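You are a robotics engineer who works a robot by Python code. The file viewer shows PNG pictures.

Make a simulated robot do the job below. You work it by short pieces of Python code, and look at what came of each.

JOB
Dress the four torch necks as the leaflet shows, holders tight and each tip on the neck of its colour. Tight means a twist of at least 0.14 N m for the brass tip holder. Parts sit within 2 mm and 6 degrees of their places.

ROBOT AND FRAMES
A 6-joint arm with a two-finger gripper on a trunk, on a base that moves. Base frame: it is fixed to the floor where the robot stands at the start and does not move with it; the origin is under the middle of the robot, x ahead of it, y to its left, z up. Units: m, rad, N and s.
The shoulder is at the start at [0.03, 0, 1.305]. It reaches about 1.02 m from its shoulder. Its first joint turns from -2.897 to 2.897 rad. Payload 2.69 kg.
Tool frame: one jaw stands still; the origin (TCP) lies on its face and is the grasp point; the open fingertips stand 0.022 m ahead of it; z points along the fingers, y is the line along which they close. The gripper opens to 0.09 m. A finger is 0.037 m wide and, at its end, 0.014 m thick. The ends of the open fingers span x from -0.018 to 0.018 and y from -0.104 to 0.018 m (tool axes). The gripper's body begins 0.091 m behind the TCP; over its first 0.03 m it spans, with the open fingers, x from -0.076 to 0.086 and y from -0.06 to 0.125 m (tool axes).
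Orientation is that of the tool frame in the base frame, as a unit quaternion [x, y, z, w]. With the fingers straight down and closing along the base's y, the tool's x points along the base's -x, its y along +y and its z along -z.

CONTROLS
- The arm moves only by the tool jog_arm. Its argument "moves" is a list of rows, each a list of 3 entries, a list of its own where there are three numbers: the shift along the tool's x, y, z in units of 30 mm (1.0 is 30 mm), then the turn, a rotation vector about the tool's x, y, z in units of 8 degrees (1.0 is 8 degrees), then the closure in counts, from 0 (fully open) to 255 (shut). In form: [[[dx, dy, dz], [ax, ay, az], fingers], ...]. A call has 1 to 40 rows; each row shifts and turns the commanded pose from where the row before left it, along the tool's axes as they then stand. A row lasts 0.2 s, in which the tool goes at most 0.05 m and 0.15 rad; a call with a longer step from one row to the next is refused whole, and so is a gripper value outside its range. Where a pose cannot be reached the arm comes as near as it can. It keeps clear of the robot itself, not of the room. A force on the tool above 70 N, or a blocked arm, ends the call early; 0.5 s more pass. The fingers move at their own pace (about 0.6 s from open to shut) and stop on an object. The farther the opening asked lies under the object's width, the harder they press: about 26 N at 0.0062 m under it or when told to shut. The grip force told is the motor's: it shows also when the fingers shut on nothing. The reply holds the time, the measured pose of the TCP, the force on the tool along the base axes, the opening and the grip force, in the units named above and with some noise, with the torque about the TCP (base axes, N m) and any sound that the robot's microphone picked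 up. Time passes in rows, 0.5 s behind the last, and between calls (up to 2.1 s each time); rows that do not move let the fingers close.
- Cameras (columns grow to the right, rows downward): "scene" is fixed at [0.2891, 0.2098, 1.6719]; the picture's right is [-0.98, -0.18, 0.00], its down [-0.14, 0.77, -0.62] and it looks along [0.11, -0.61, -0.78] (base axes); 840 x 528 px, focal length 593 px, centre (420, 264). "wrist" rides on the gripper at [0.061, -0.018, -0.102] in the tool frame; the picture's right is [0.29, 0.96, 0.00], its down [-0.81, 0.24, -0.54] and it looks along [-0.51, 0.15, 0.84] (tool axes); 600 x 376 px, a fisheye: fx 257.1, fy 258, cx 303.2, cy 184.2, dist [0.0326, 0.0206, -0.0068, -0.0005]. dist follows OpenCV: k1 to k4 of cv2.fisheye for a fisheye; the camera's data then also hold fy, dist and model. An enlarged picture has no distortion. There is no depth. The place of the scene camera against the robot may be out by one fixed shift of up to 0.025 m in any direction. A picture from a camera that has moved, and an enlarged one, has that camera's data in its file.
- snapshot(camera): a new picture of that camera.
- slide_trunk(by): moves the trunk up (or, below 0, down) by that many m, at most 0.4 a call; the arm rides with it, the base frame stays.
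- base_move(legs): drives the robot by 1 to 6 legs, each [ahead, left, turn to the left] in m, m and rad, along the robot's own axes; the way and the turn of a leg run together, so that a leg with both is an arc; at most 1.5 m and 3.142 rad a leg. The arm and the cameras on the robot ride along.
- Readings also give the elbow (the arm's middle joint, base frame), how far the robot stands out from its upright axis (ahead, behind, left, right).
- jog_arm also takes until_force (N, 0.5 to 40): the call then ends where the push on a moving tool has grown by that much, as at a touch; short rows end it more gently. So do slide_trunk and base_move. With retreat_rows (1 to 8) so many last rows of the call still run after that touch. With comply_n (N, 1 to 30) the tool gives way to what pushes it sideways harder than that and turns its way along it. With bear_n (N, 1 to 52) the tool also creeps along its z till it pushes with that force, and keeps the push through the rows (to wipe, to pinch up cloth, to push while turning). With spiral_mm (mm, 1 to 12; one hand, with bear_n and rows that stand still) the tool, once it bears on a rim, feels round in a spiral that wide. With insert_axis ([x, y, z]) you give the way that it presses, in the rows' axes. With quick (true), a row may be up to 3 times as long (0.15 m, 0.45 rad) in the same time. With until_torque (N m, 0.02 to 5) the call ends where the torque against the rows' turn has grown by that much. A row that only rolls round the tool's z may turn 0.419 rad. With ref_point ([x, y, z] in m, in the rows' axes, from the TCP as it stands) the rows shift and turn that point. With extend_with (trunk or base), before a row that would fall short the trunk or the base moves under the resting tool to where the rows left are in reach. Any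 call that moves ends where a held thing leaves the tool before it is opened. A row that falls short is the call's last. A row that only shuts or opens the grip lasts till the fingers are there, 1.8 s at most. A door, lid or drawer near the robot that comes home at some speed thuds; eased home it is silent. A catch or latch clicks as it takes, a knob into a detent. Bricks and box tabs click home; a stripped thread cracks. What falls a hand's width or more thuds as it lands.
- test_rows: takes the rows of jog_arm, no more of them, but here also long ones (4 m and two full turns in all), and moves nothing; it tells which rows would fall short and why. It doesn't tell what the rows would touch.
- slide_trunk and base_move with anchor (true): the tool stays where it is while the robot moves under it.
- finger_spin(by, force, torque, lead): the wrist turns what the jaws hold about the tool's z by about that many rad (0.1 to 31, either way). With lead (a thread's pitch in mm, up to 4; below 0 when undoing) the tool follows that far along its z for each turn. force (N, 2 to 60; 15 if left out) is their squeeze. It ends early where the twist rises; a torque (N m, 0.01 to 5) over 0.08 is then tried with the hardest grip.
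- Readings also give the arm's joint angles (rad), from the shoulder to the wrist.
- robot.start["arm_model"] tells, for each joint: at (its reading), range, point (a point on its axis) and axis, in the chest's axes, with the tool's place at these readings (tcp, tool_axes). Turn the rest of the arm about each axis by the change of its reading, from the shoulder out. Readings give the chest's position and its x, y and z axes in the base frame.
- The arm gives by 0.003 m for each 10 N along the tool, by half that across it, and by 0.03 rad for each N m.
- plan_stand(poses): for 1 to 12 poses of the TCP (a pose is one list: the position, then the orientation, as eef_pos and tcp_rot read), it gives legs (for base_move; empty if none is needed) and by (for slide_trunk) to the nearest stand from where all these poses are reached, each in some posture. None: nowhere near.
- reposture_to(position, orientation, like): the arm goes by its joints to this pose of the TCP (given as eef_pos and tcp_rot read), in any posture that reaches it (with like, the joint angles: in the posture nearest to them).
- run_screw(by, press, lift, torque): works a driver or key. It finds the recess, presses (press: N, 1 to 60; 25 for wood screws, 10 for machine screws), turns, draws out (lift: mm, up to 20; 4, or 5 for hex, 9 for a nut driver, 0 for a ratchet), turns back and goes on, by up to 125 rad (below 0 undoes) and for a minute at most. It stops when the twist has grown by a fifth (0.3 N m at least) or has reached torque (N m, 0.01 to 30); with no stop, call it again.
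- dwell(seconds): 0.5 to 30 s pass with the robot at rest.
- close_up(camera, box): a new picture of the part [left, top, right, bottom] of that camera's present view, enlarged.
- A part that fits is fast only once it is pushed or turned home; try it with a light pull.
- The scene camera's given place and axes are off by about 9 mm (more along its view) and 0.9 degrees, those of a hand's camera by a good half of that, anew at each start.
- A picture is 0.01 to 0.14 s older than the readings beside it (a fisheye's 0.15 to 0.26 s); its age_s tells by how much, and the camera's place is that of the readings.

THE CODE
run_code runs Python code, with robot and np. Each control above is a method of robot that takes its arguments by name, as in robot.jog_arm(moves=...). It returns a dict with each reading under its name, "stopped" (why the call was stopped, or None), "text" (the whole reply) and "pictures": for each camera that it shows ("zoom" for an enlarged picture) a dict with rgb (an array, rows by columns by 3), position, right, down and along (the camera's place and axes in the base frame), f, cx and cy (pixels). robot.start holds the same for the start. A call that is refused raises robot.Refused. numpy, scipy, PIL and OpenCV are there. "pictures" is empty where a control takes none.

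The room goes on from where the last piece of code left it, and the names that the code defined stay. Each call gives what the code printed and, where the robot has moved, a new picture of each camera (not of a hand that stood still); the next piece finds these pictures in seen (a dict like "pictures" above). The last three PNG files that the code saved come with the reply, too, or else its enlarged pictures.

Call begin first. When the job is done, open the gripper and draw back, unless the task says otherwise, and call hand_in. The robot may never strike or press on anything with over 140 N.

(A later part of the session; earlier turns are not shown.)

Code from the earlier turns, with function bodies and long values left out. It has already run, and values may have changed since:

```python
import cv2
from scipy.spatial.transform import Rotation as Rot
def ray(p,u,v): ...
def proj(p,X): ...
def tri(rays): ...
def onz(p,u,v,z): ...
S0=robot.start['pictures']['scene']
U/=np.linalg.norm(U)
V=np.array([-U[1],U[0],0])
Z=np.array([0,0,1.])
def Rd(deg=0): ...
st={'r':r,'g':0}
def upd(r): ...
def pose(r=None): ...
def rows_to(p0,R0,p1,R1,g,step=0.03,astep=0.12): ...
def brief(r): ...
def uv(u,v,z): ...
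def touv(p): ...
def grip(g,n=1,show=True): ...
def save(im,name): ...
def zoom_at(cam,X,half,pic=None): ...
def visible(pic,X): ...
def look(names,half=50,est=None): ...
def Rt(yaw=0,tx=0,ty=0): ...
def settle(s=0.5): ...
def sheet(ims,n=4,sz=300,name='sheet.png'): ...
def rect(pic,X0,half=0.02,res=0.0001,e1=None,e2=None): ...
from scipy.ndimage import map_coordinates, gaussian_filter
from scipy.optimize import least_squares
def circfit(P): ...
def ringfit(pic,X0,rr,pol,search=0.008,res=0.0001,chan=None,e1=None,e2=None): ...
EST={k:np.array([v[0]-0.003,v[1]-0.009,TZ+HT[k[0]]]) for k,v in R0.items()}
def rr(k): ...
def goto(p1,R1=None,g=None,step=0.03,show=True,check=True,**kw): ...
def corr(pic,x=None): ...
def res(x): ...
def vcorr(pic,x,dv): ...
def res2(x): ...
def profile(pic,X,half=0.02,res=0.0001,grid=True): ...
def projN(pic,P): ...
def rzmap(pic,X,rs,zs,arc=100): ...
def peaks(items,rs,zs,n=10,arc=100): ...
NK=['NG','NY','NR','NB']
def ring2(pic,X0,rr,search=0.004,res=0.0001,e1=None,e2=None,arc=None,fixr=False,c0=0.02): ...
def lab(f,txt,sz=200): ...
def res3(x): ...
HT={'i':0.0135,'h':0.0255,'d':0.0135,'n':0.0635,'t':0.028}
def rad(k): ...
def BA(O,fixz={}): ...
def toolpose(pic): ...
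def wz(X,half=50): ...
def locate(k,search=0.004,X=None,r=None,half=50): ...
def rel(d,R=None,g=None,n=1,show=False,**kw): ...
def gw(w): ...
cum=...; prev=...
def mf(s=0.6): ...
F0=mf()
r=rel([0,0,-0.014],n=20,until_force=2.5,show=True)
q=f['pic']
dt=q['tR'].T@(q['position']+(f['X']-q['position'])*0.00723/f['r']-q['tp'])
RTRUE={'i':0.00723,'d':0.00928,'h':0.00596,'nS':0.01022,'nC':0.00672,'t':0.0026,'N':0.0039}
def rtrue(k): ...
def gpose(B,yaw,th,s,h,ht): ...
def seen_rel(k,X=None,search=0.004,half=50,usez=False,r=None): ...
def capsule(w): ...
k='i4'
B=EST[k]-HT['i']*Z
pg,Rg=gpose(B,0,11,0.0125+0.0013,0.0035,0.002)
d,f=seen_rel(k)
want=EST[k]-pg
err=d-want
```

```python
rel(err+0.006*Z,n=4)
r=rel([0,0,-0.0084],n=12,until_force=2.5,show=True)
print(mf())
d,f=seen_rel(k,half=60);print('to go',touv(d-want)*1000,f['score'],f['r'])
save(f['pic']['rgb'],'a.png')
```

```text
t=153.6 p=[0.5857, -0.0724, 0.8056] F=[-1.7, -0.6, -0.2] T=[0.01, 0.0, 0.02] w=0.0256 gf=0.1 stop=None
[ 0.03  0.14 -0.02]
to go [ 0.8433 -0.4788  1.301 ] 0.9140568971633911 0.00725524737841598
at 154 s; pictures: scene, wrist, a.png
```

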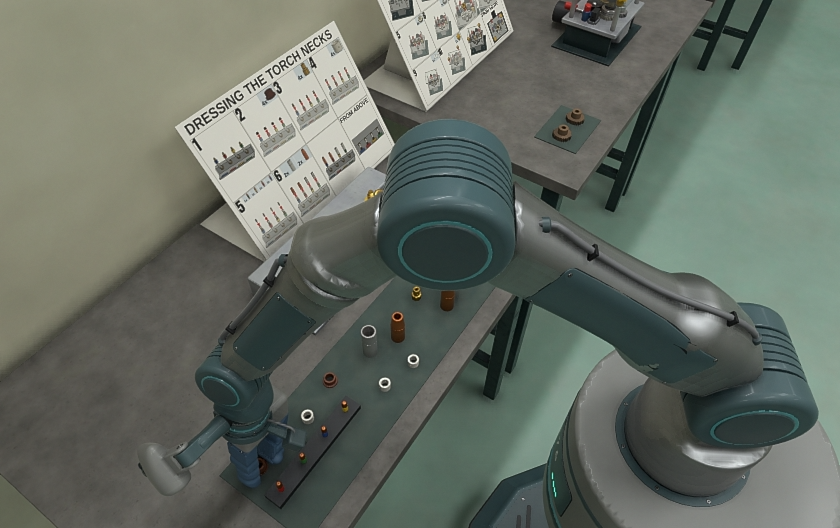

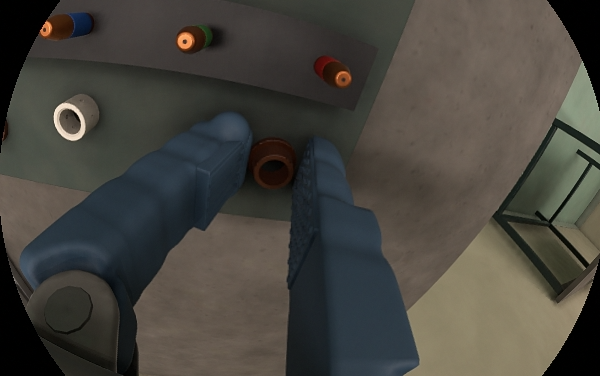

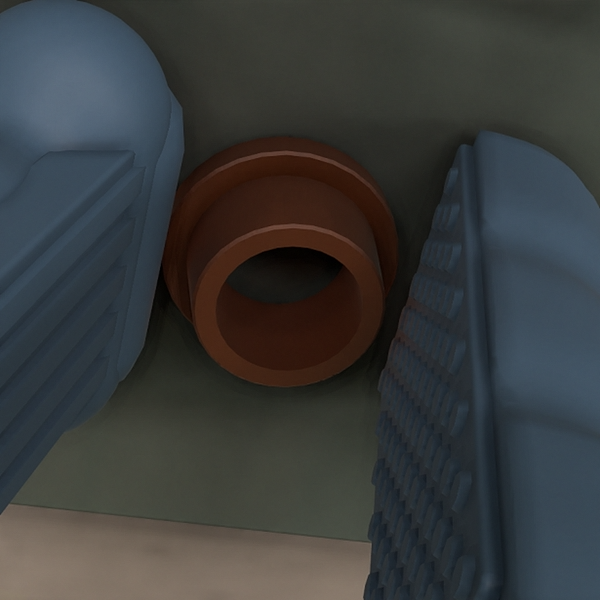

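```python
def basis(a):
    a=a/np.linalg.norm(a);e1=np.cross(a,[0.3,0.9,0.1]);e1/=np.linalg.norm(e1);return e1,np.cross(a,e1)
MODEL={'i':[(0.00722,0,180),(0.0125,-0.0101,55),(0.0125,-0.0134,45),(0.010,-0.0097,50)],
       'd':[(0.00928,0,180),(0.0062,-0.0008,180),(0.0093,-0.0133,55)],
       'N':[(0.0039,0,180),(0.007,-0.0216,60),(0.0125,-0.0220,70),(0.0124,-0.0434,60)]}
def fit5(pic,X0,a0,circ,fixaxis=False,wins=(14,8,4,3,2.5),prior=None,draw=True):
    g=gaussian_filter(np.log(pic['rgb'].astype(np.float32)+15),(0.9,0.9,0));gy,gx=np.gradient(g,axis=(0,1))
    a0=a0/np.linalg.norm(a0);b1,b2=basis(a0)
    def pts(x):
        a=a0+x[3]*b1+x[4]*b2;a/=np.linalg.norm(a);X=X0+x[:3]
        d=pic['position']-X0;e1=d-a*(d@a);e1/=np.linalg.norm(e1);e2=np.cross(a,e1)
        P=[];T=[]
        for c in circ:
            r,z,arc=c[:3];th=np.radians(np.arange(-arc,arc,4.)+2+(c[3] if len(c)>3 else 0))
            P.append(X+z*a+r*(np.outer(np.cos(th),e1)+np.outer(np.sin(th),e2)));T.append(-np.outer(np.sin(th),e1)+np.outer(np.cos(th),e2))
        return np.vstack(P),np.vstack(T),X,a
    x=np.zeros(5)
    for w in wins:
        P,T,_,_=pts(x);q=projN(pic,P);t=projN(pic,P+1e-5*T)-q;t/=np.linalg.norm(t,axis=1,keepdims=True);nrm=np.c_[t[:,1],-t[:,0]]
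        s=np.arange(-w,w+.01,0.25);xs=q[:,:1]+nrm[:,:1]*s;ys=q[:,1:]+nrm[:,1:]*s
        pr=0;pt=0
        for c in range(3):
            A=map_coordinates(gx[...,c],[ys,xs],order=1);Bq=map_coordinates(gy[...,c],[ys,xs],order=1)
            pr=pr+(A*nrm[:,:1]+Bq*nrm[:,1:])**2;pt=pt+(A*t[:,:1]+Bq*t[:,1:])**2
        pr=np.sqrt(np.maximum(pr-2*pt,0));kk=(pr*np.exp(-0.5*(s/w)**2)).argmax(1);ii=np.arange(len(q))
        ok=(pr[ii,kk]>0.012)&(kk>0)&(kk<len(s)-1);m=np.c_[xs[ii,kk],ys[ii,kk]]
        def f(x):
            e=((projN(pic,pts(x)[0])-m)*nrm).sum(1)[ok]
            return np.r_[e,x[3:]*(1e4 if fixaxis else 3.)]
        x=least_squares(f,x,loss='cauchy',f_scale=max(0.6,w/5),x_scale=[1e-4]*3+[1e-2]*2).x
    e=f(x)[:-2];P,T,X,a=pts(x)
    vis=pic['rgb'].copy()
    for (u,v),o in zip(projN(pic,P),ok): cv2.circle(vis,(int(u*16),int(v*16)),16,(0,255,0) if o else (255,0,0),-1,cv2.LINE_AA,4)
    return dict(X=X,a=a,vis=vis,inl=float((np.abs(e)<1).sum()/len(P)),pic=pic)
def intool(f):
    q=f['pic'];return q['tR'].T@(f['X']-q['tp']),q['tR'].T@f['a']
def ang(at): return np.round(np.degrees([np.arctan2(at[0],-at[2]),np.arctan2(at[1],-at[2])]),1)
f0=fit5(f['pic'],f['X'],Z,MODEL['i']);t0,a0=intool(f0);print('before',t0*1000,ang(a0),f0['a'],f0['inl'])
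r=grip(gw(0.0165),n=2);print(mf())
def held(kind,t,a,half=60,search=0.004):
    p,R=pose();q=wz(p+R@t,half);X=q['tp']+q['tR']@t;aw=q['tR']@a;e1,e2=basis(aw)
    r=MODEL[kind][0][0]
    f=ring2(q,X,(r-0.0002,r+0.0002),search=search,e1=e1,e2=e2)
    X=q['position']+(f['X']-q['position'])*r/f['r']
    f=fit5(q,X,aw,MODEL[kind]);t,a=intool(f);print('held',np.round(t*1000,2),ang(a),'world axis',np.round(np.degrees(touv(f['a'])[:2]),1),round(f['inl'],2));return t,a,f
t1,a1,f1=held('i',t0,a0)
rel([0,0,0.015],n=3,show=True);settle()
t2,a2,f2=held('i',t1,a1)
save(np.hstack([f0['vis'],f1['vis'],f2['vis']]),'a.png')
```

```text
before [ -0.9013 -11.8127   6.8835] [ 0.1 10.3] [-0.0057 -0.0023  1.    ] 0.963855421686747
t=155.2 p=[0.5874, -0.0737, 0.8079] F=[-1.1, -1.2, 2.9] T=[-0.03, 0.04, -0.03] w=0.019 gf=9.0 stop=None
[-1.28 -0.89  3.35]
held [-1.34 -8.54  9.84] [ 1.6 12.9] world axis [-1.6  2.5] 0.6
t=156.8 p=[0.5876, -0.0741, 0.8208] F=[-0.5, -0.1, -0.6] T=[0.02, -0.02, -0.02] w=0.0184 gf=8.8 stop=None
held [-0.15 -8.56  7.84] [ 0.1 14.3] world axis [-0.3  3.9] 0.86
at 157 s; pictures: scene, wrist, a.png
```

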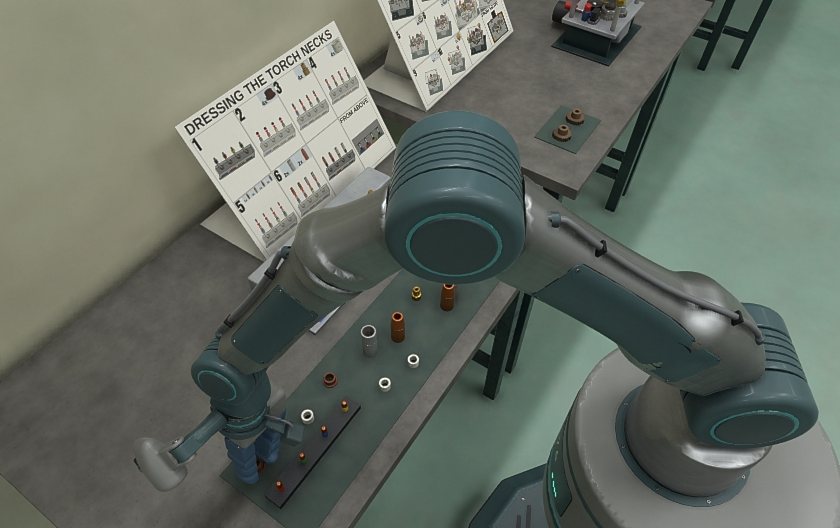

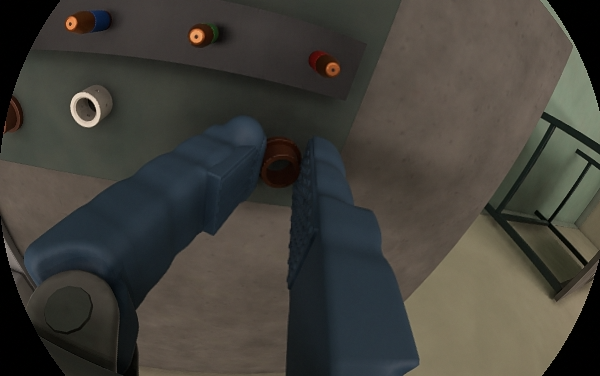

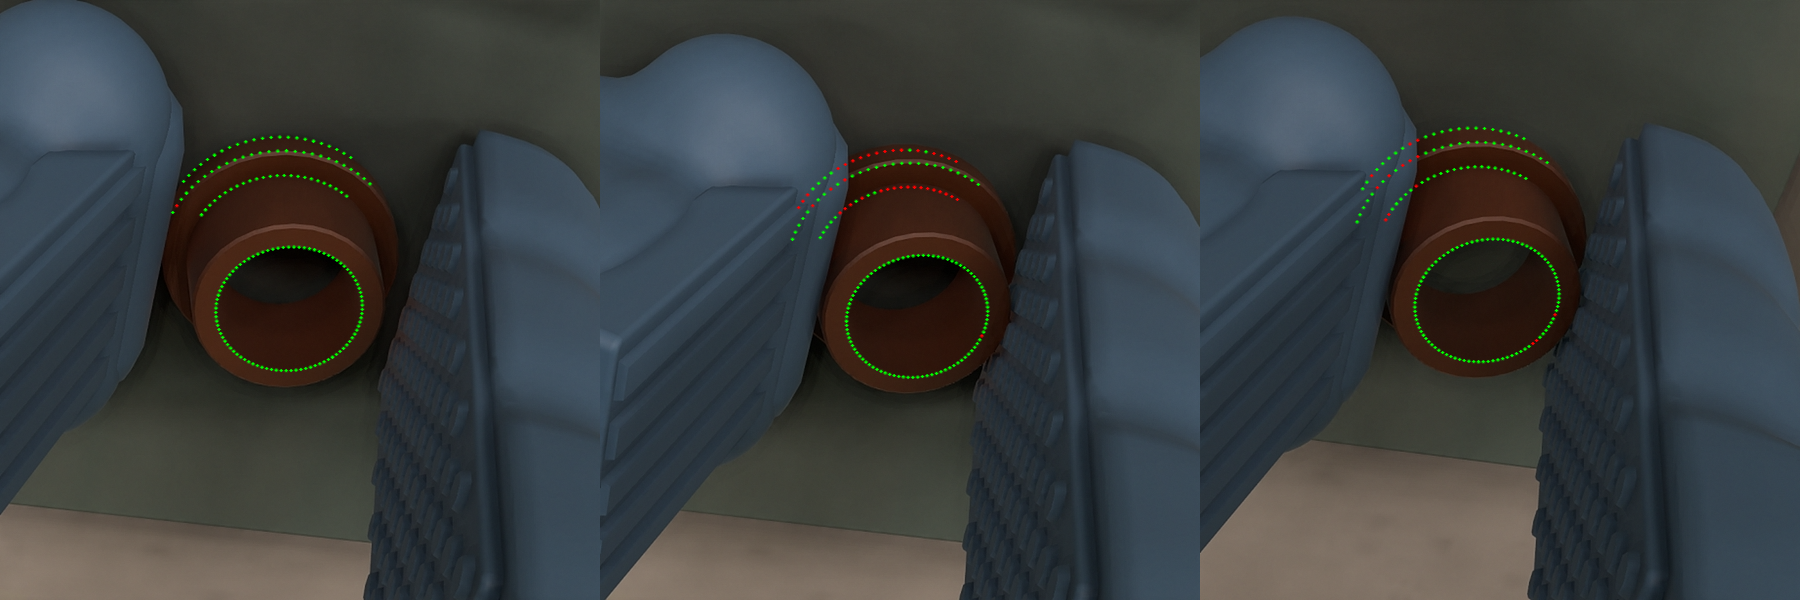

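```python
def upright(a_tool,yaw=0):
    # tool rotation that makes a_tool vertical, with the least tilt from Rd(yaw)
    R0_=Rd(yaw);aw=R0_@a_tool;ax=np.cross(aw,Z);s=np.linalg.norm(ax)
    return Rot.from_rotvec(ax/max(s,1e-9)*np.arctan2(s,aw@Z)).as_matrix()@R0_
def fit3(pic,X0,circ,zsd=0.0007,wins=(20,10,5,3,2.5)):
    g=gaussian_filter(np.log(pic['rgb'].astype(np.float32)+15),(0.9,0.9,0));gy,gx=np.gradient(g,axis=(0,1))
    d=pic['position']-X0;e1=d*[1,1,0];e1/=np.linalg.norm(e1);e2=np.cross(Z,e1)
    P0=[];T=[]
    for c in circ:
        r,z,arc=c[:3];th=np.radians(np.arange(-arc,arc,3.)+1.5+(c[3] if len(c)>3 else 0))
        P0.append(X0+z*Z+r*(np.outer(np.cos(th),e1)+np.outer(np.sin(th),e2)));T.append(-np.outer(np.sin(th),e1)+np.outer(np.cos(th),e2))
    P0=np.vstack(P0);T=np.vstack(T)
    q=projN(pic,P0);t=projN(pic,P0+1e-5*T)-q;t/=np.linalg.norm(t,axis=1,keepdims=True);nrm=np.c_[t[:,1],-t[:,0]]
    def strength(xs,ys,nx,ny):
        pr=0;pt=0
        for c in range(3):
            A=map_coordinates(gx[...,c],[ys,xs],order=1);Bq=map_coordinates(gy[...,c],[ys,xs],order=1)
            pr=pr+(A*nx+Bq*ny)**2;pt=pt+(A*ny-Bq*nx)**2
        return np.sqrt(np.maximum(pr-2*pt,0))
    a=np.arange(-0.0035,0.00351,0.00012);G=np.stack(np.meshgrid(a,a,[-0.001,0,0.001]),-1).reshape(-1,3)
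    Q=projN(pic,P0[None,::2]+G[:,None]);S=strength(Q[...,0],Q[...,1],nrm[None,::2,0],nrm[None,::2,1]);S=(S/(S+0.03)).mean(1)
    x=G[S.argmax()].copy()
    for w in (4,3,2.5):
        q=projN(pic,P0+x);s=np.arange(-w,w+.01,0.25);xs=q[:,:1]+nrm[:,:1]*s;ys=q[:,1:]+nrm[:,1:]*s
        pr=strength(xs,ys,nrm[:,:1],nrm[:,1:]);kk=(pr*np.exp(-0.5*(s/w)**2)).argmax(1);ii=np.arange(len(q))
        ok=(pr[ii,kk]>0.012)&(kk>0)&(kk<len(s)-1);m=np.c_[xs[ii,kk],ys[ii,kk]]
        f=lambda x:np.r_[((projN(pic,P0+x)-m)*nrm).sum(1)[ok],x[2]/zsd*1.5]
        x=least_squares(f,x,loss='cauchy',f_scale=0.8,x_scale=1e-4).x
    e=f(x)[:-1];vis=pic['rgb'].copy()
    for (u,v),o in zip(projN(pic,P0+x),ok): cv2.circle(vis,(int(u*16),int(v*16)),16,(0,255,0) if o else (255,0,255),-1,cv2.LINE_AA,4)
    return dict(X=X0+x,a=Z,vis=vis,inl=float((np.abs(e)<1).sum()/len(P0)),pic=pic)
COLLAR=[(0.007,-0.0216,50),(0.0125,-0.0222,75),(0.0124,-0.0434,70)]
def neck_off(N,t,a,L,circ=COLLAR,half=60):
    """vector (base) from the held part's lower end to the stud top"""
    q=wz(EST[N]-0.015*Z,half);f=fit3(q,EST[N],circ)
    bot=q['tp']+q['tR']@(t-a*L)
    return f['X']-bot,f
def over(N,t,a,L,gap,yaw=0):
    R=upright(a,yaw);return EST[N]+gap*Z-R@(t-a*L),R
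p,R=pose();goto([p[0],p[1],1.01])
pp,Rp=over('NB',t2,a2,0.0135,0.006)
goto([pp[0],pp[1],1.01],Rp);goto(pp,Rp,step=0.015);settle()
t3,a3,f3=held('i',t2,a2)
d,f=neck_off('NB',t3,a3,0.0135);print(touv(d)*1000,f['inl'])
save(np.hstack([f3['vis'],f['vis']]),'a.png')
```

```text
t=159.2 p=[0.5863, -0.072, 1.0115] F=[-0.2, -0.3, -0.2] T=[0.0, 0.02, -0.01] w=0.0184 gf=8.8 stop=None
t=161.9 p=[0.5798, -0.3832, 1.0071] F=[-0.1, -0.4, -0.3] T=[-0.03, 0.0, 0.01] w=0.0184 gf=8.2 stop=None
t=163.7 p=[0.5827, -0.3801, 0.9692] F=[0.4, -1.0, -0.8] T=[0.01, 0.0, 0.0] w=0.0184 gf=8.4 stop=None
held [-0.12 -8.58  7.84] [ 0.5 14.4] world axis [-0.5  0.3] 0.8
[-0.8888 -0.6943 -8.4317] 0.7099236641221374
at 164 s; pictures: scene, wrist, a.png
```

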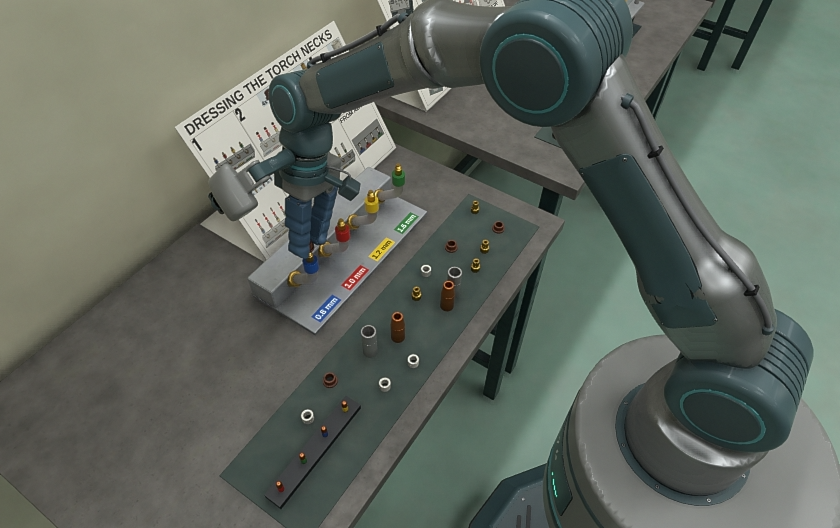

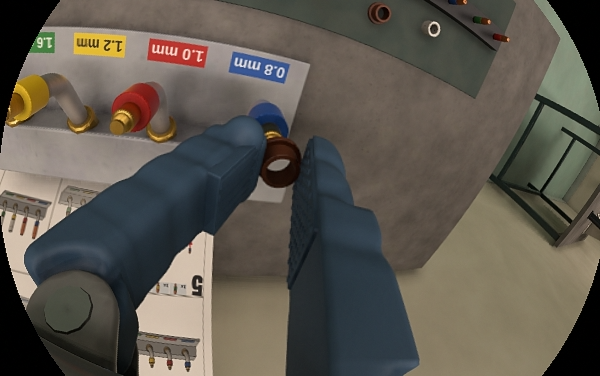

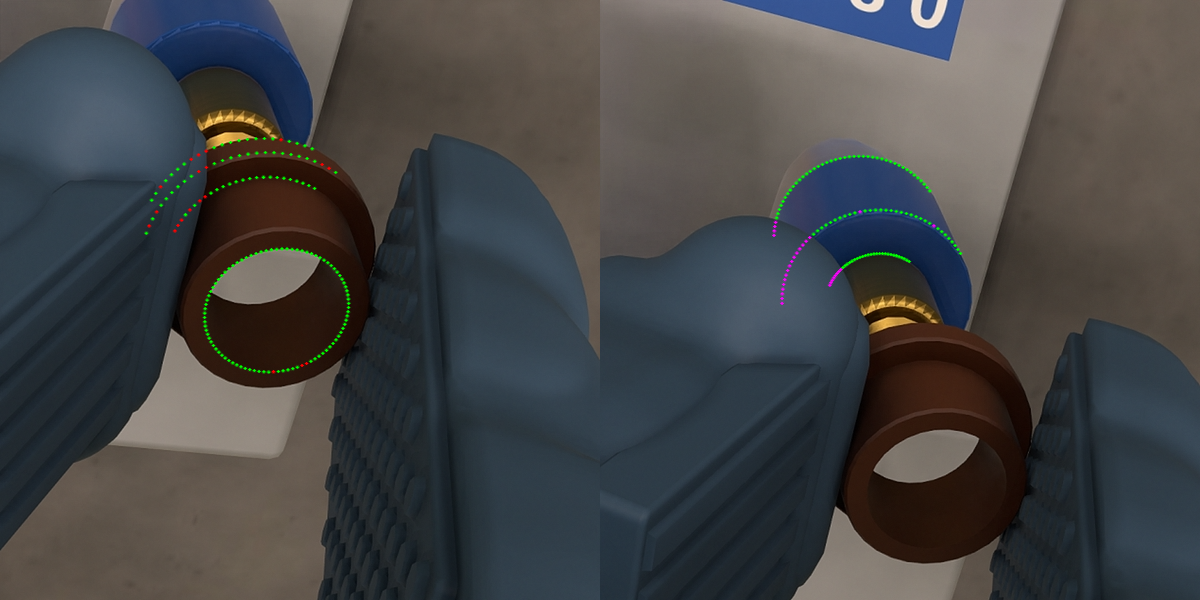

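```python
COLLAR=[(0.007,-0.0216,55,-25),(0.0125,-0.0222,70,-35),(0.0124,-0.0434,75,-10)]
MODEL['i']=[(0.00722,0,180),(0.0125,-0.0101,50,-35),(0.0125,-0.0134,45,-30),(0.010,-0.0097,50,-30)]
def align(N,t,a,L,gap,tol=0.00045,tries=4,circ=None):
    for i in range(tries+1):
        d,f=neck_off(N,t,a,L,circ or COLLAR);e=d+gap*Z
        print(' off',np.round(touv(d)*1000,2),round(f['inl'],2))
        if f['inl']<0.4: save(f['vis'],'bad.png');raise RuntimeError('poor fit')
        if (np.hypot(*e[:2])<tol and abs(e[2])<0.0015) or i==tries:break
        if abs(e[2])>0.003:
            rel(e*[1,1,0]);rel(e*[0,0,1],n=int(abs(e[2])/0.004)+1,until_force=4)
        else: rel(e*[1,1,0] if abs(e[2])<0.0015 else e)
        settle()
    return d,f
d,f=align('NB',t3,a3,0.0135,-0.004)
r=rel([0,0,-0.0216-0.003+d[2]],n=22,until_force=4,show=True);print(r['text'])
print(mf())
t4,a4,f4=held('i',t3,a3)
d,f=neck_off('NB',t4,a4,0.0135,circ=COLLAR[1:]);print(touv(d)*1000,f['inl'])
save(np.hstack([f4['vis'],f['vis']]),'a.png')
```

```text
off [-0.78 -0.66 -8.75] 0.89
 off [ 0.07 -0.35  3.45] 0.74
t=168.7 p=[0.5811, -0.381, 0.9506] F=[-2.0, 0.0, 2.7] T=[-0.01, 0.12, -0.01] w=0.0184 gf=7.7 stop=stopped in row 9: the force on the tool changed by as much as was asked; the commanded pose now lies on the row's line, as far along as the tool got
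time_s: 168.7
eef_pos: [0.5811, -0.381, 0.9506]
tcp_rot: [0.2, 0.972, 0.119, 0.024]
contact_force: [-2.0, 0.0, 2.7]
torque: [-0.01, 0.12, -0.01]
gripper_width: 0.0184
grasp_force: 7.7
joint angles: [0.433, 0.696, 0.0, 1.531, 0.305, 0.941, -0.209]
elbow: [0.263, -0.2973, 1.3843]
joints allow a turn about the tool's z of: [3.142, -2.793]
trunk travel left (down, up): [-0.165, 0.375]
robot x, y, heading: [-0.0295, -0.1747, -0.0]
stands out: [0.726, 0.27, 0.27, 0.32]
chest position: [-0.0273, -0.1787, 1.0956]
chest axes: [[1.0, 0.0015, -0.0028], [-0.0015, 1.0, 0.0012], [0.0028, -0.0012, 1.0]]
stopped in row 9: the force on the tool changed by as much as was asked; the commanded pose now lies on the row's line, as far along as the tool got
[-2.5   0.54  1.92]
held [-0.17 -8.55  7.84] [-0.  14.6] world axis [0.1 0.6] 0.88
[-0.1564  0.1091  8.4336] 0.711340206185567
at 169 s; pictures: scene, wrist, a.png
```

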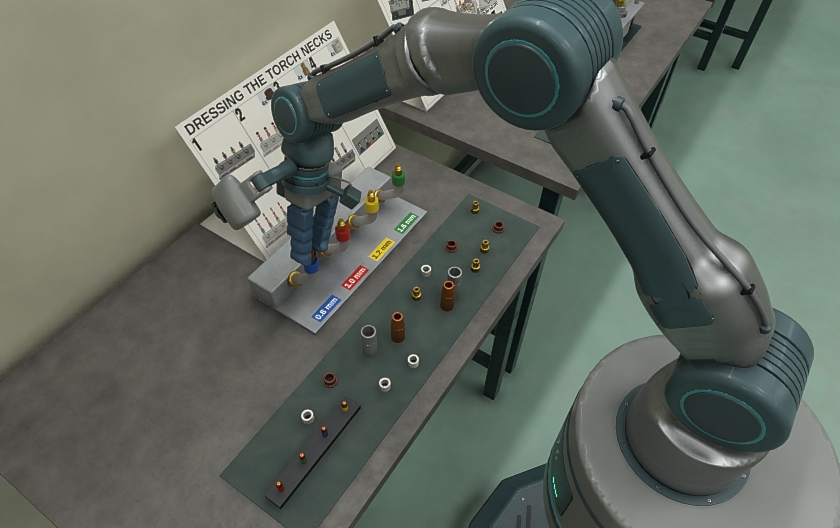

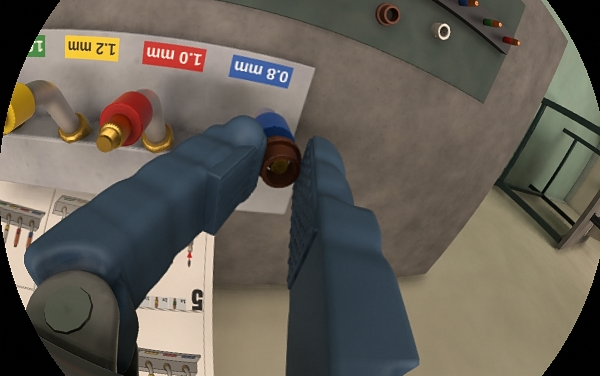

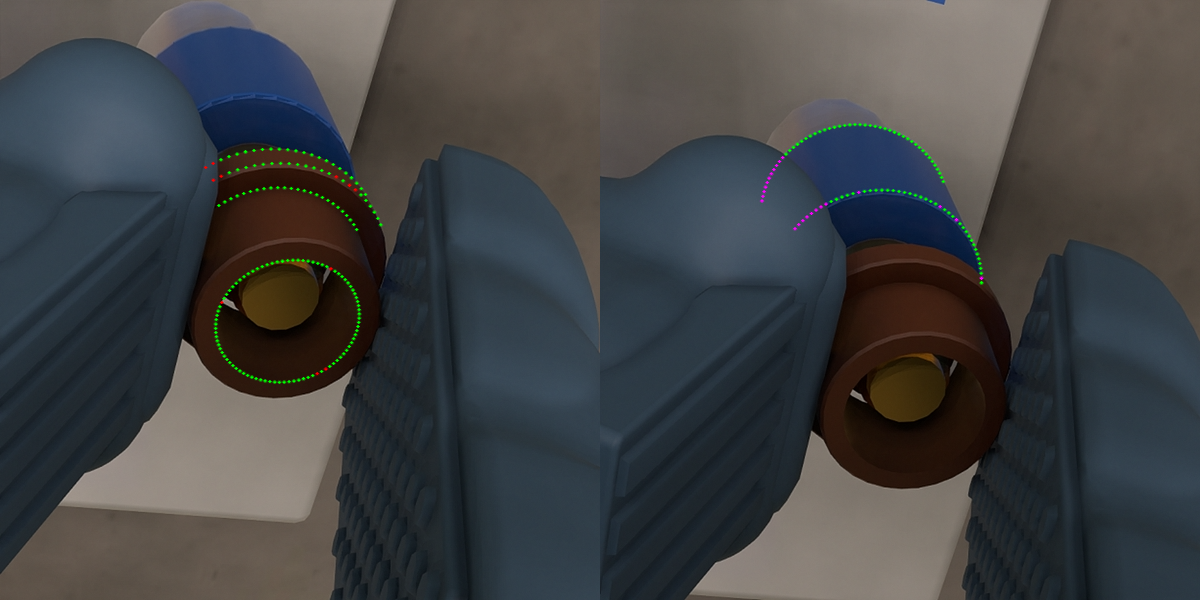

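```python
rel([-0.0005,0.0001,0]);print(mf())
r=rel([0,0,-0.016],n=20,until_force=5,show=True)
print(mf(),st['r']['text'][-200:])
t4,a4,f4=held('i',t3,a3)
d,f=neck_off('NB',t4,a4,0.0135,circ=COLLAR[1:]);print(touv(d)*1000,f['inl'])
save(np.hstack([f4['vis'],f['vis']]),'a.png')
```

```text
[0.17 0.05 0.1 ]
t=174.4 p=[0.5811, -0.3792, 0.9391] F=[-0.6, -0.6, 1.8] T=[-0.01, -0.03, 0.01] w=0.0184 gf=8.6 stop=stopped in row 18: the force on the tool changed by as much as was asked; the commanded pose now lies on the row's line, as far along as the tool got
[-0.66 -1.36  1.49] , heading: [-0.0294, -0.1747, -0.0]
stands out: [0.725, 0.27, 0.27, 0.319]
chest position: [-0.0271, -0.1791, 1.0957]
chest axes: [[1.0, 0.0014, -0.003], [-0.0014, 1.0, 0.0016], [0.003, -0.0016, 1.0]]
held [-1.59 -7.39  6.67] [-1.2 14. ] world axis [1.1 0.1] 0.42
[-2.6562 -2.1946 24.3989] 0.6597938144329897
at 175 s; pictures: scene, wrist, a.png
```

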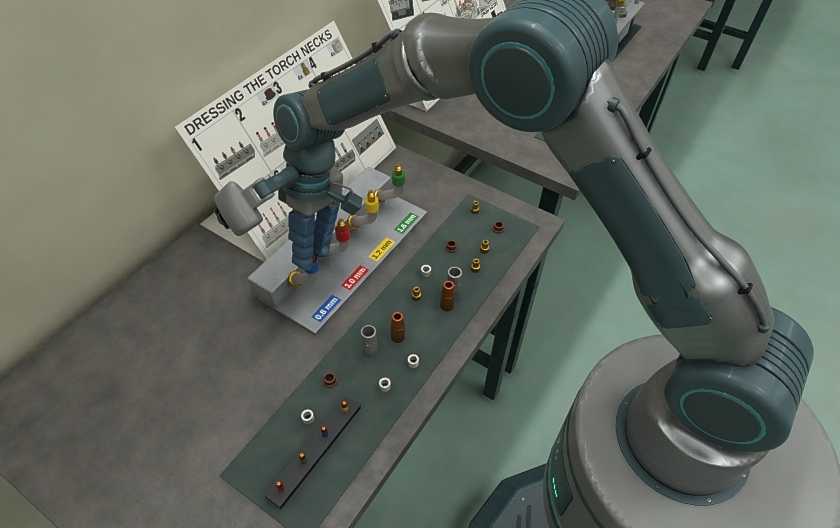

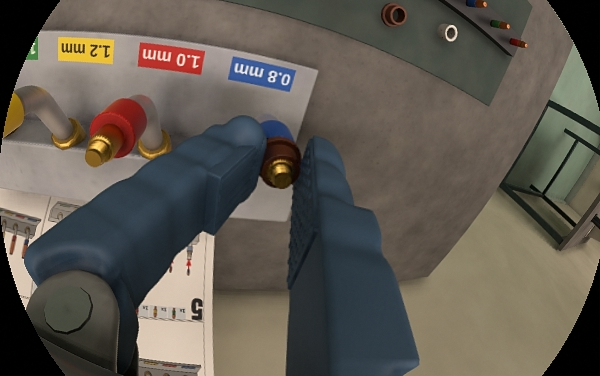

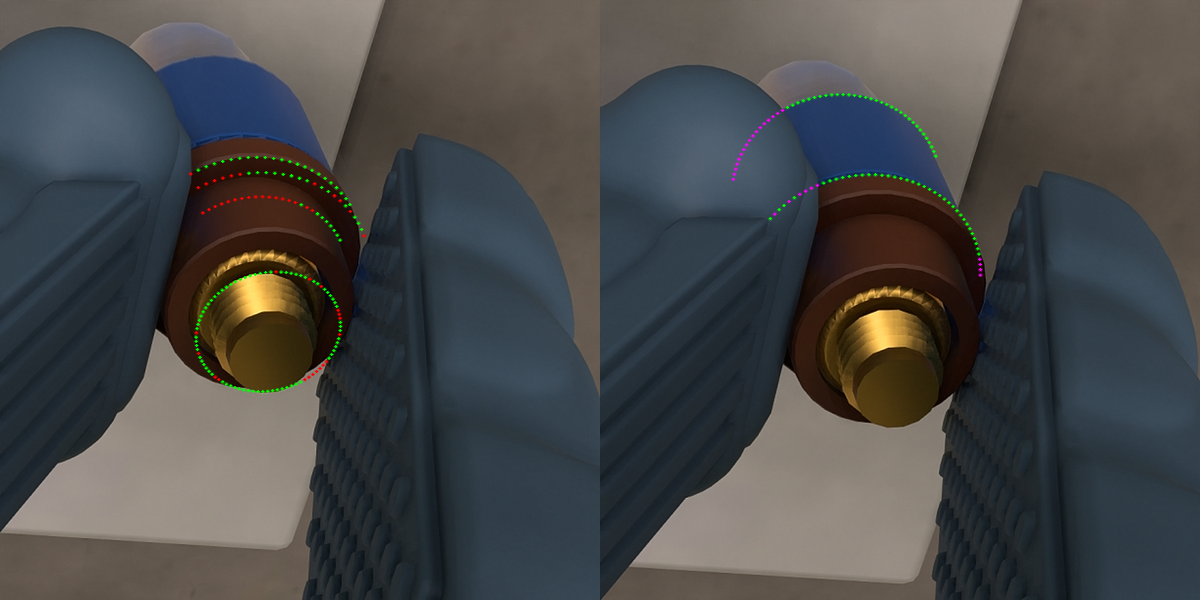

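```python
def snd(r): return [l for l in r['text'].split('\n') if not any(l.startswith(s) for s in('time_s','eef_pos','tcp_rot','contact_force','torque','gripper_w','grasp_f','joint','elbow','trunk','robot x','stands','chest','mean force'))]
for i in range(3):
    r=rel([0,0,-0.001]);print(snd(r),mf(),st['r']['eef_pos'],st['r']['gripper_width'])
for i in range(6):
    r=rel([0,0,0.001]);print('up',snd(r),mf(),st['r']['eef_pos'])
z=zoom_at('scene',onz(S0,310,262,0.92),44)
```

```text
[] [-0.41 -0.12  3.96] [0.5811, -0.3793, 0.9391] 0.0184
[] [-0.44 -1.52  5.59] [0.5811, -0.3792, 0.939] 0.0184
[] [-0.22 -1.6   5.53] [0.5811, -0.3792, 0.939] 0.0184
up [] [-0.52 -1.6   5.62] [0.5811, -0.3792, 0.939]
up [] [-0.12 -1.86  3.59] [0.5811, -0.3792, 0.9391]
up [] [ 0.04 -0.11  1.6 ] [0.581, -0.3792, 0.9391]
up [] [ 0.18 -0.12  0.36] [0.5809, -0.3795, 0.9396]
up [] [ 0.81  0.09 -0.43] [0.5808, -0.3809, 0.94]
up [] [-0.16  0.2  -0.11] [0.58, -0.3799, 0.942]
at 184 s; pictures: scene, wrist, 542_zoom.png
```

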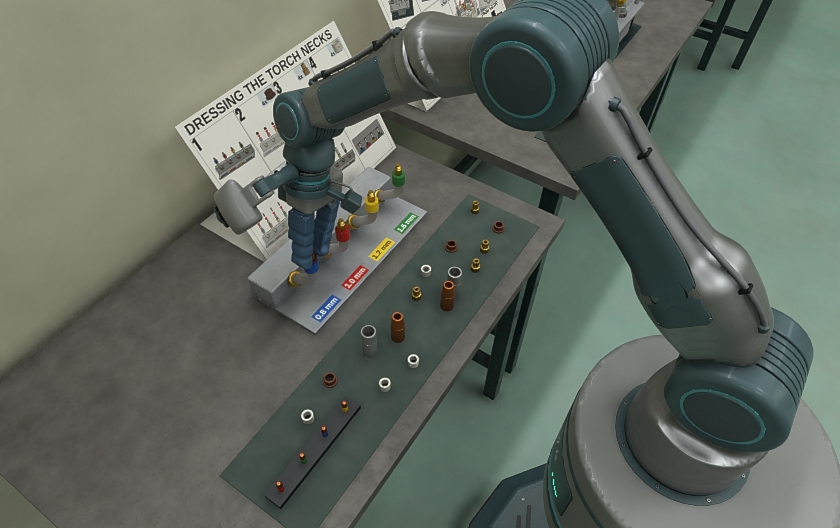

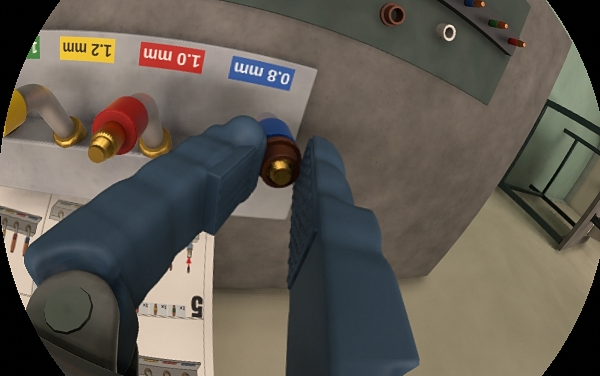

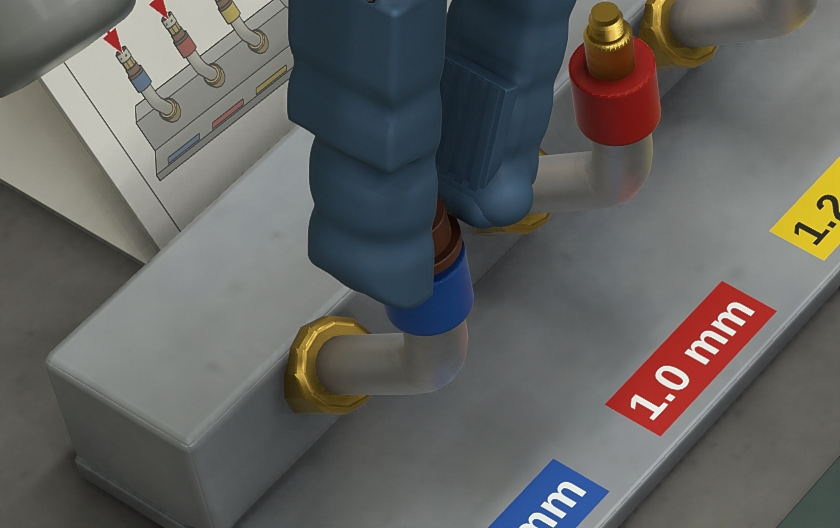

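```python
rel([0,0,-0.003],n=3);print(mf())
def release(w,yaw=0,side=0.0025,up=0.05):
    grip(gw(w),n=1,show=False)
    rel(Rd(yaw)[:,1]*side+0.0005*Z,n=1)
    rel([0,0,0.012],n=3);r=rel([0,0,up-0.012],n=max(1,int(up/0.02)));print(snd(r),brief(r))
release(0.028)
settle()
SEATI=[(0.0039,0,180),(0.0125,-0.0183,60,-25),(0.010,-0.0179,55,-25),(0.0124,-0.0434,75,-10)]
rel(0.015*U);settle()
q=wz(EST['NB']-0.015*Z,50);f=fit3(q,EST['NB'],[(0.0039,0,180),(0.0124,-0.0434,75,-10)]);print(f['inl'])
print([tuple(map(float,t)) for t in peaks([(q,f['X'])],np.arange(0.003,0.0145,0.0001),np.arange(-0.05,0.001,0.0002),12,arc=70)])
save(f['vis'],'a.png')
z=zoom_at('scene',onz(S0,310,262,0.92),44)
```

```text
[-2.4  -3.05  1.19]
[] t=188.9 p=[0.5831, -0.3761, 0.9899] F=[-1.1, 0.8, 1.2] T=[0.0, -0.02, 0.02] w=0.0283 gf=0.0 stop=None
0.9117647058823529
[(7.8, -0.2, 0.9), (14.2, -8.8, 0.89), (10.2, -8.4, 0.86), (12.2, -10.0, 0.86), (8.0, -2.2, 0.86), (9.4, -9.8, 0.84), (7.8, -19.6, 0.84), (9.8, -16.2, 0.83), (11.2, -13.8, 0.83), (25.0, -21.0, 0.83), (6.0, -22.6, 0.82), (14.4, -6.0, 0.81)]
at 190 s; pictures: scene, wrist, a.png
```

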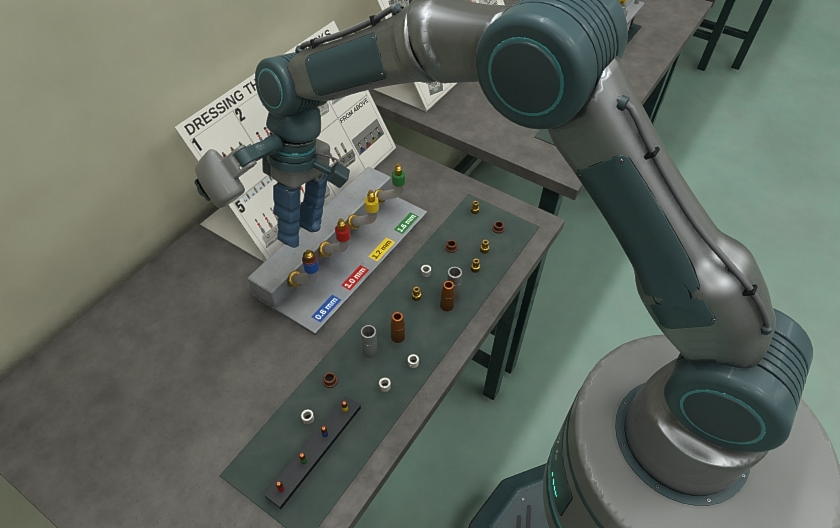

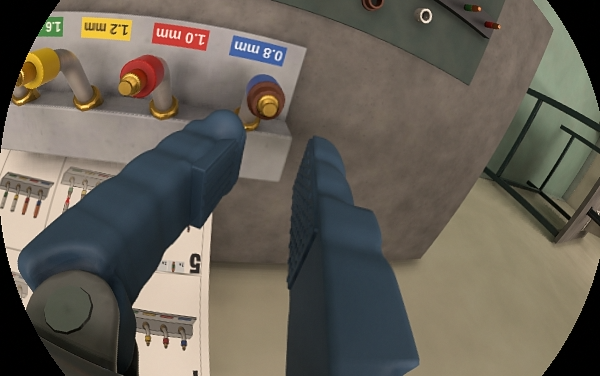

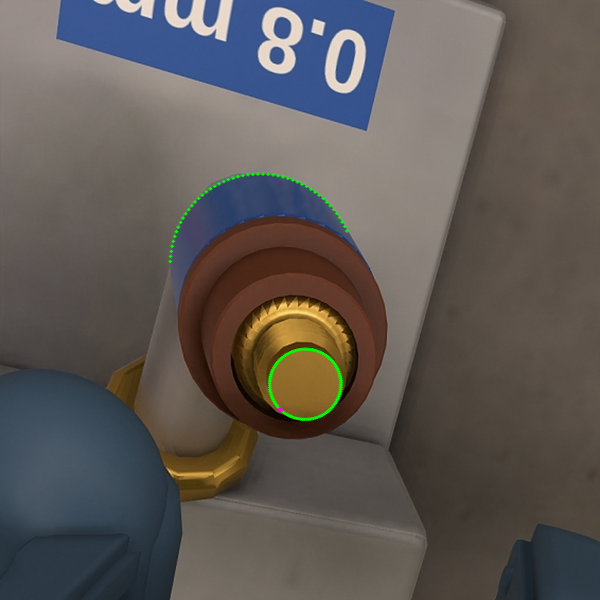

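```python
def boxpts(x,y,z,st_=0.004):
    g=np.stack(np.meshgrid(*[np.linspace(a,b,max(2,int((b-a)/st_)+1)) for a,b in(x,y,z)]),-1).reshape(-1,3);return g
def handpts(w):
    P=[boxpts((-.0185,.0185),(0,.021),(-.091,.022))]
    yc,zc=capsule(w);pv=np.array([0,-.049,-.085]);c=np.array([0,yc,zc]);l=(c-pv)/np.linalg.norm(c-pv);n=np.array([0,l[2],-l[1]])
    b=boxpts((-.0185,.0185),(-.021,.008),(-.005,.101));P.append(pv+b[:,:1]*[1,0,0]+b[:,1:2]*n+b[:,2:]*l)
    P.append(c+boxpts((-.025,.025),(-.008,.008),(-.008,.008)))
    P.append(boxpts((-.03,.03),(-.064,.025),(-.14,-.088),.008));P.append(boxpts((-.08,.0),(.05,.128),(-.16,-.075),.008));P.append(boxpts((.03,.088),(-.042,.005),(-.13,-.088),.008))
    return np.vstack(P)
ONMAT=set(k for k in EST if k[0]!='N')-{'i4'}
PR={'i':.0125,'d':.0093,'h':.009,'n':.0125,'t':.0045}
NTOP={k:0.938 for k in NK}
def clearance(p,R,w,skip=()):
    P=p+handpts(w)@R.T;best=(9,None)
    obs=[(k,EST[k],PR[k[0]],EST[k][2]) for k in ONMAT if k not in skip]+[(k,EST[k],.0125,NTOP[k]) for k in NK if k not in skip]
    for k,X,r,zt in obs:
        dr=np.hypot(*(P[:,:2]-X[:2]).T)-r;dz=P[:,2]-zt
        d=np.where((dr>0)&(dz>0),np.hypot(dr,dz),np.maximum(dr,dz)).min()
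        if d<best[0]:best=(d,k)
    Q=np.c_[P@U,P@V,P[:,2]]
    for k,lo,hi in [('rack',(.5005,-.009,0),(.5305,.183,.7958)),('bar',(.72,-.44,0),(.80,-.07,.85)),('plate',(.63,-.44,0),(.80,-.07,.79))]:
        if k in skip:continue
        d=np.linalg.norm(np.maximum(np.maximum(np.array(lo)-Q,Q-np.array(hi)),0),axis=1).min()
        if d<best[0]:best=(d,k)
    return round(float(best[0])*1000,1),best[1]
for k in ['i3','i2','i1']:
    print(k,[(y,clearance(*gpose(EST[k]-HT['i']*Z,y,12,0.0138,0.0035,0.002),0.027,[k])) for y in(-60,-30,0,30,60,90)])
z=zoom_at('scene',onz(S0,310,262,0.92),44)
```

```text
i3 [(-60, (3.1, 'rack')), (-30, (4.2, 'nS2')), (0, (4.2, 'nS2')), (30, (7.1, 'rack')), (60, (5.3, 'rack')), (90, (5.8, 'rack'))]
i2 [(-60, (-11.9, 'NG')), (-30, (4.4, 'NY')), (0, (23.6, 'h2')), (30, (24.0, 'h3')), (60, (23.2, 'plate')), (90, (17.2, 'h2'))]
i1 [(-60, (22.1, 'h1')), (-30, (18.4, 'h2')), (0, (22.3, 'h2')), (30, (17.1, 'h1')), (60, (2.6, 'h1')), (90, (3.2, 'h1'))]
at 190 s; pictures: 557_zoom.png
```

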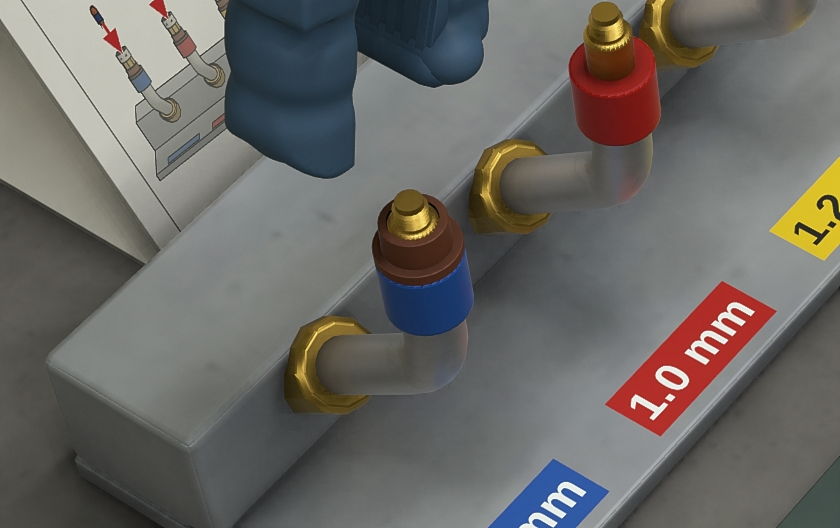

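```python
SAFE=1.02
def travel(p1,R1,g=None,safe=None):
    safe=safe or SAFE
    p,R=pose()
    if p[2]<safe-0.005: goto([p[0],p[1],safe],R,show=False)
    goto([p1[0],p1[1],max(safe,p1[2])],R1,g=g,show=False,step=0.035)
    if safe-p1[2]>0.06: goto([p1[0],p1[1],p1[2]+0.04],R1,show=False)
    goto(p1,R1,step=0.015,show=False);settle()
def pick_ins(k,yaw):
    B=EST[k]-HT['i']*Z;pg,Rg=gpose(B,yaw,12,0.0125+0.0012,0.0035,0.002)
    c=clearance(pg,Rg,0.027,[k]);print('clear',c);assert c[0]>5
    travel(pg+0.022*Z,Rg,gw(0.0255))
    d,f=seen_rel(k);want=EST[k]-pg;err=d-want;print('to go',np.round(touv(err)*1000,1),round(f['score'],2));assert f['score']>0.8
    rel(err*[1,1,0]);rel((err+0.005*Z)*[0,0,1],n=4,until_force=4)
    r=rel([0,0,-0.0058],n=8,until_force=2.5,show=True);settle()
    d,f=seen_rel(k,half=60);print('left',np.round(touv(d-want)*1000,1))
    r=grip(gw(0.016),n=2)
    rel([0,0,0.015],n=3);settle()
    t,a,f=held('i',np.array([-0.0002,-0.0086,0.0078]),np.array([0,np.sin(0.25),-np.cos(0.25)]));ONMAT.discard(k)
    print(brief(st['r']));return t,a,f
def yield_side(F,F0=0,k=0.0002,lim=0.0008):
    d=(F-F0)*[1,1,0]*k;n=np.linalg.norm(d)
    if n>lim:d*=lim/n
    if n>0.0002: rel(d)
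def slide_down(dist,fstop=4,tries=4,step=0.0009,near=0.002):
    """go down by dist; at an early touch yield sideways and go on"""
    z0=pose()[0][2]
    for i in range(tries):
        left=dist-(z0-pose()[0][2])
        r=rel([0,0,-(left+0.003)],n=int((left+0.003)/step)+1,until_force=fstop);s=snd(r);F=mf()
        gone=z0-pose()[0][2];print('  down',round(gone*1000,1),'of',round(dist*1000,1),F,[x for x in s if 'commanded' not in x])
        if gone>dist-near:return True
        yield_side(F)
    return False
def place_ins(N,t,a):
    pp,Rp=over(N,t,a,0.0135,0.007);travel(pp,Rp)
    t,a,f=held('i',t,a)
    d,f=align(N,t,a,0.0135,-0.004)
    ok=slide_down(0.0216-d[2])
    if not ok: raise RuntimeError('not down')
    release(0.028)
t,a,f=pick_ins('i3',20);save(f['vis'],'a.png')
```

```text
clear (11.2, 'rack')
to go [  0.4   0.2 -22.5] 0.95
t=199.6 p=[0.5174, -0.2329, 0.8069] F=[-0.6, -0.4, -0.8] T=[-0.02, -0.03, -0.02] w=0.0255 gf=0.1 stop=None
left [ 0.3 -0.4  0.6]
t=201.1 p=[0.5171, -0.2328, 0.8068] F=[0.4, -0.6, 0.5] T=[-0.02, -0.04, 0.03] w=0.0188 gf=9.3 stop=None
held [-0.41 -8.54  7.74] [ 0.9 14.6] world axis [-1.7  2.2] 0.95
t=203.3 p=[0.517, -0.2323, 0.8208] F=[-0.7, 0.2, 0.5] T=[0.02, 0.03, -0.02] w=0.0181 gf=9.3 stop=None
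at 203 s; pictures: scene, wrist, a.png
```

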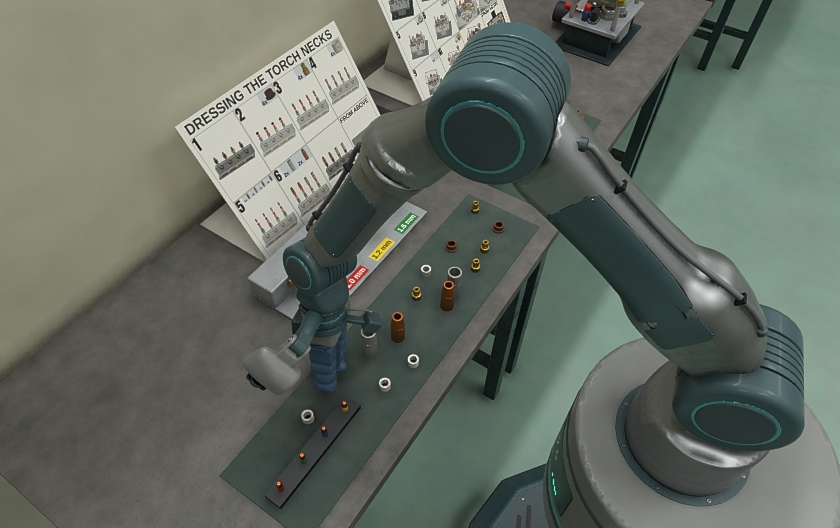

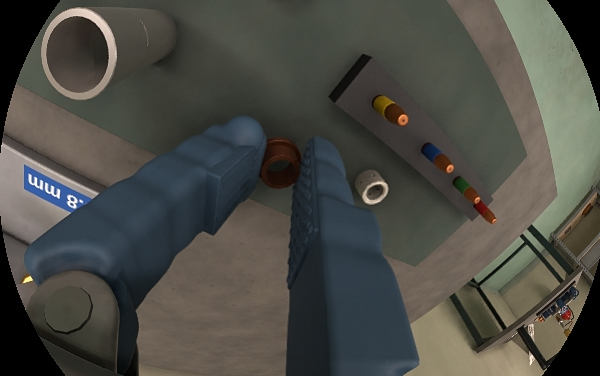

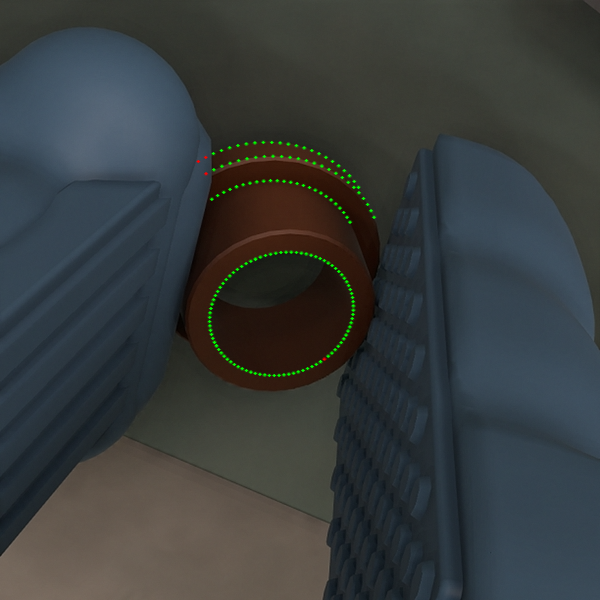

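```python
place_ins('NR',t,a)
t,a,f=pick_ins('i2',10)
z=robot.close_up(camera='scene',box=[270,150,430,290])
```

```text
held [-0.36 -8.54  7.66] [ 1.1 14.5] world axis [-0.1 -0.1] 0.9
 off [ 0.39 -0.68 -8.7 ] 0.81
 off [0.   0.28 3.3 ] 0.74
  down 4.5 of 18.3 [-2.62  0.57  2.  ] []
  down 4.5 of 18.3 [-2.93  0.89  2.04] []
  down 17.2 of 18.3 [0.47 0.43 1.88] []
[] t=224.8 p=[0.5483, -0.4563, 0.9899] F=[1.0, -0.7, -0.2] T=[-0.02, -0.02, -0.02] w=0.0284 gf=0.1 stop=None
clear (28.1, 'h2')
to go [ -1.8  -0.4 -24.5] 0.95
t=234.6 p=[0.3621, -0.5587, 0.8066] F=[-0.6, -0.4, 2.0] T=[-0.03, 0.02, -0.05] w=0.0251 gf=0.1 stop=stopped in row 8: the force on the tool changed by as much as was asked; the commanded pose now lies on the row's line, as far along as the tool got
left [ 0.3 -1.2  1.1]
t=235.9 p=[0.3638, -0.5592, 0.8067] F=[0.6, 0.2, 0.3] T=[0.0, -0.04, -0.01] w=0.0191 gf=13.3 stop=None
held [ 0.19 -9.25  7.38] [ 0.4 12. ] world axis [-0.6  0.2] 0.96
t=237.4 p=[0.3637, -0.5593, 0.8204] F=[-0.6, -0.4, -0.7] T=[-0.01, -0.02, -0.01] w=0.0191 gf=13.4 stop=None
at 237 s; pictures: scene, wrist, 614_zoom.png, 619_zoom.png, 620_zoom.png
```

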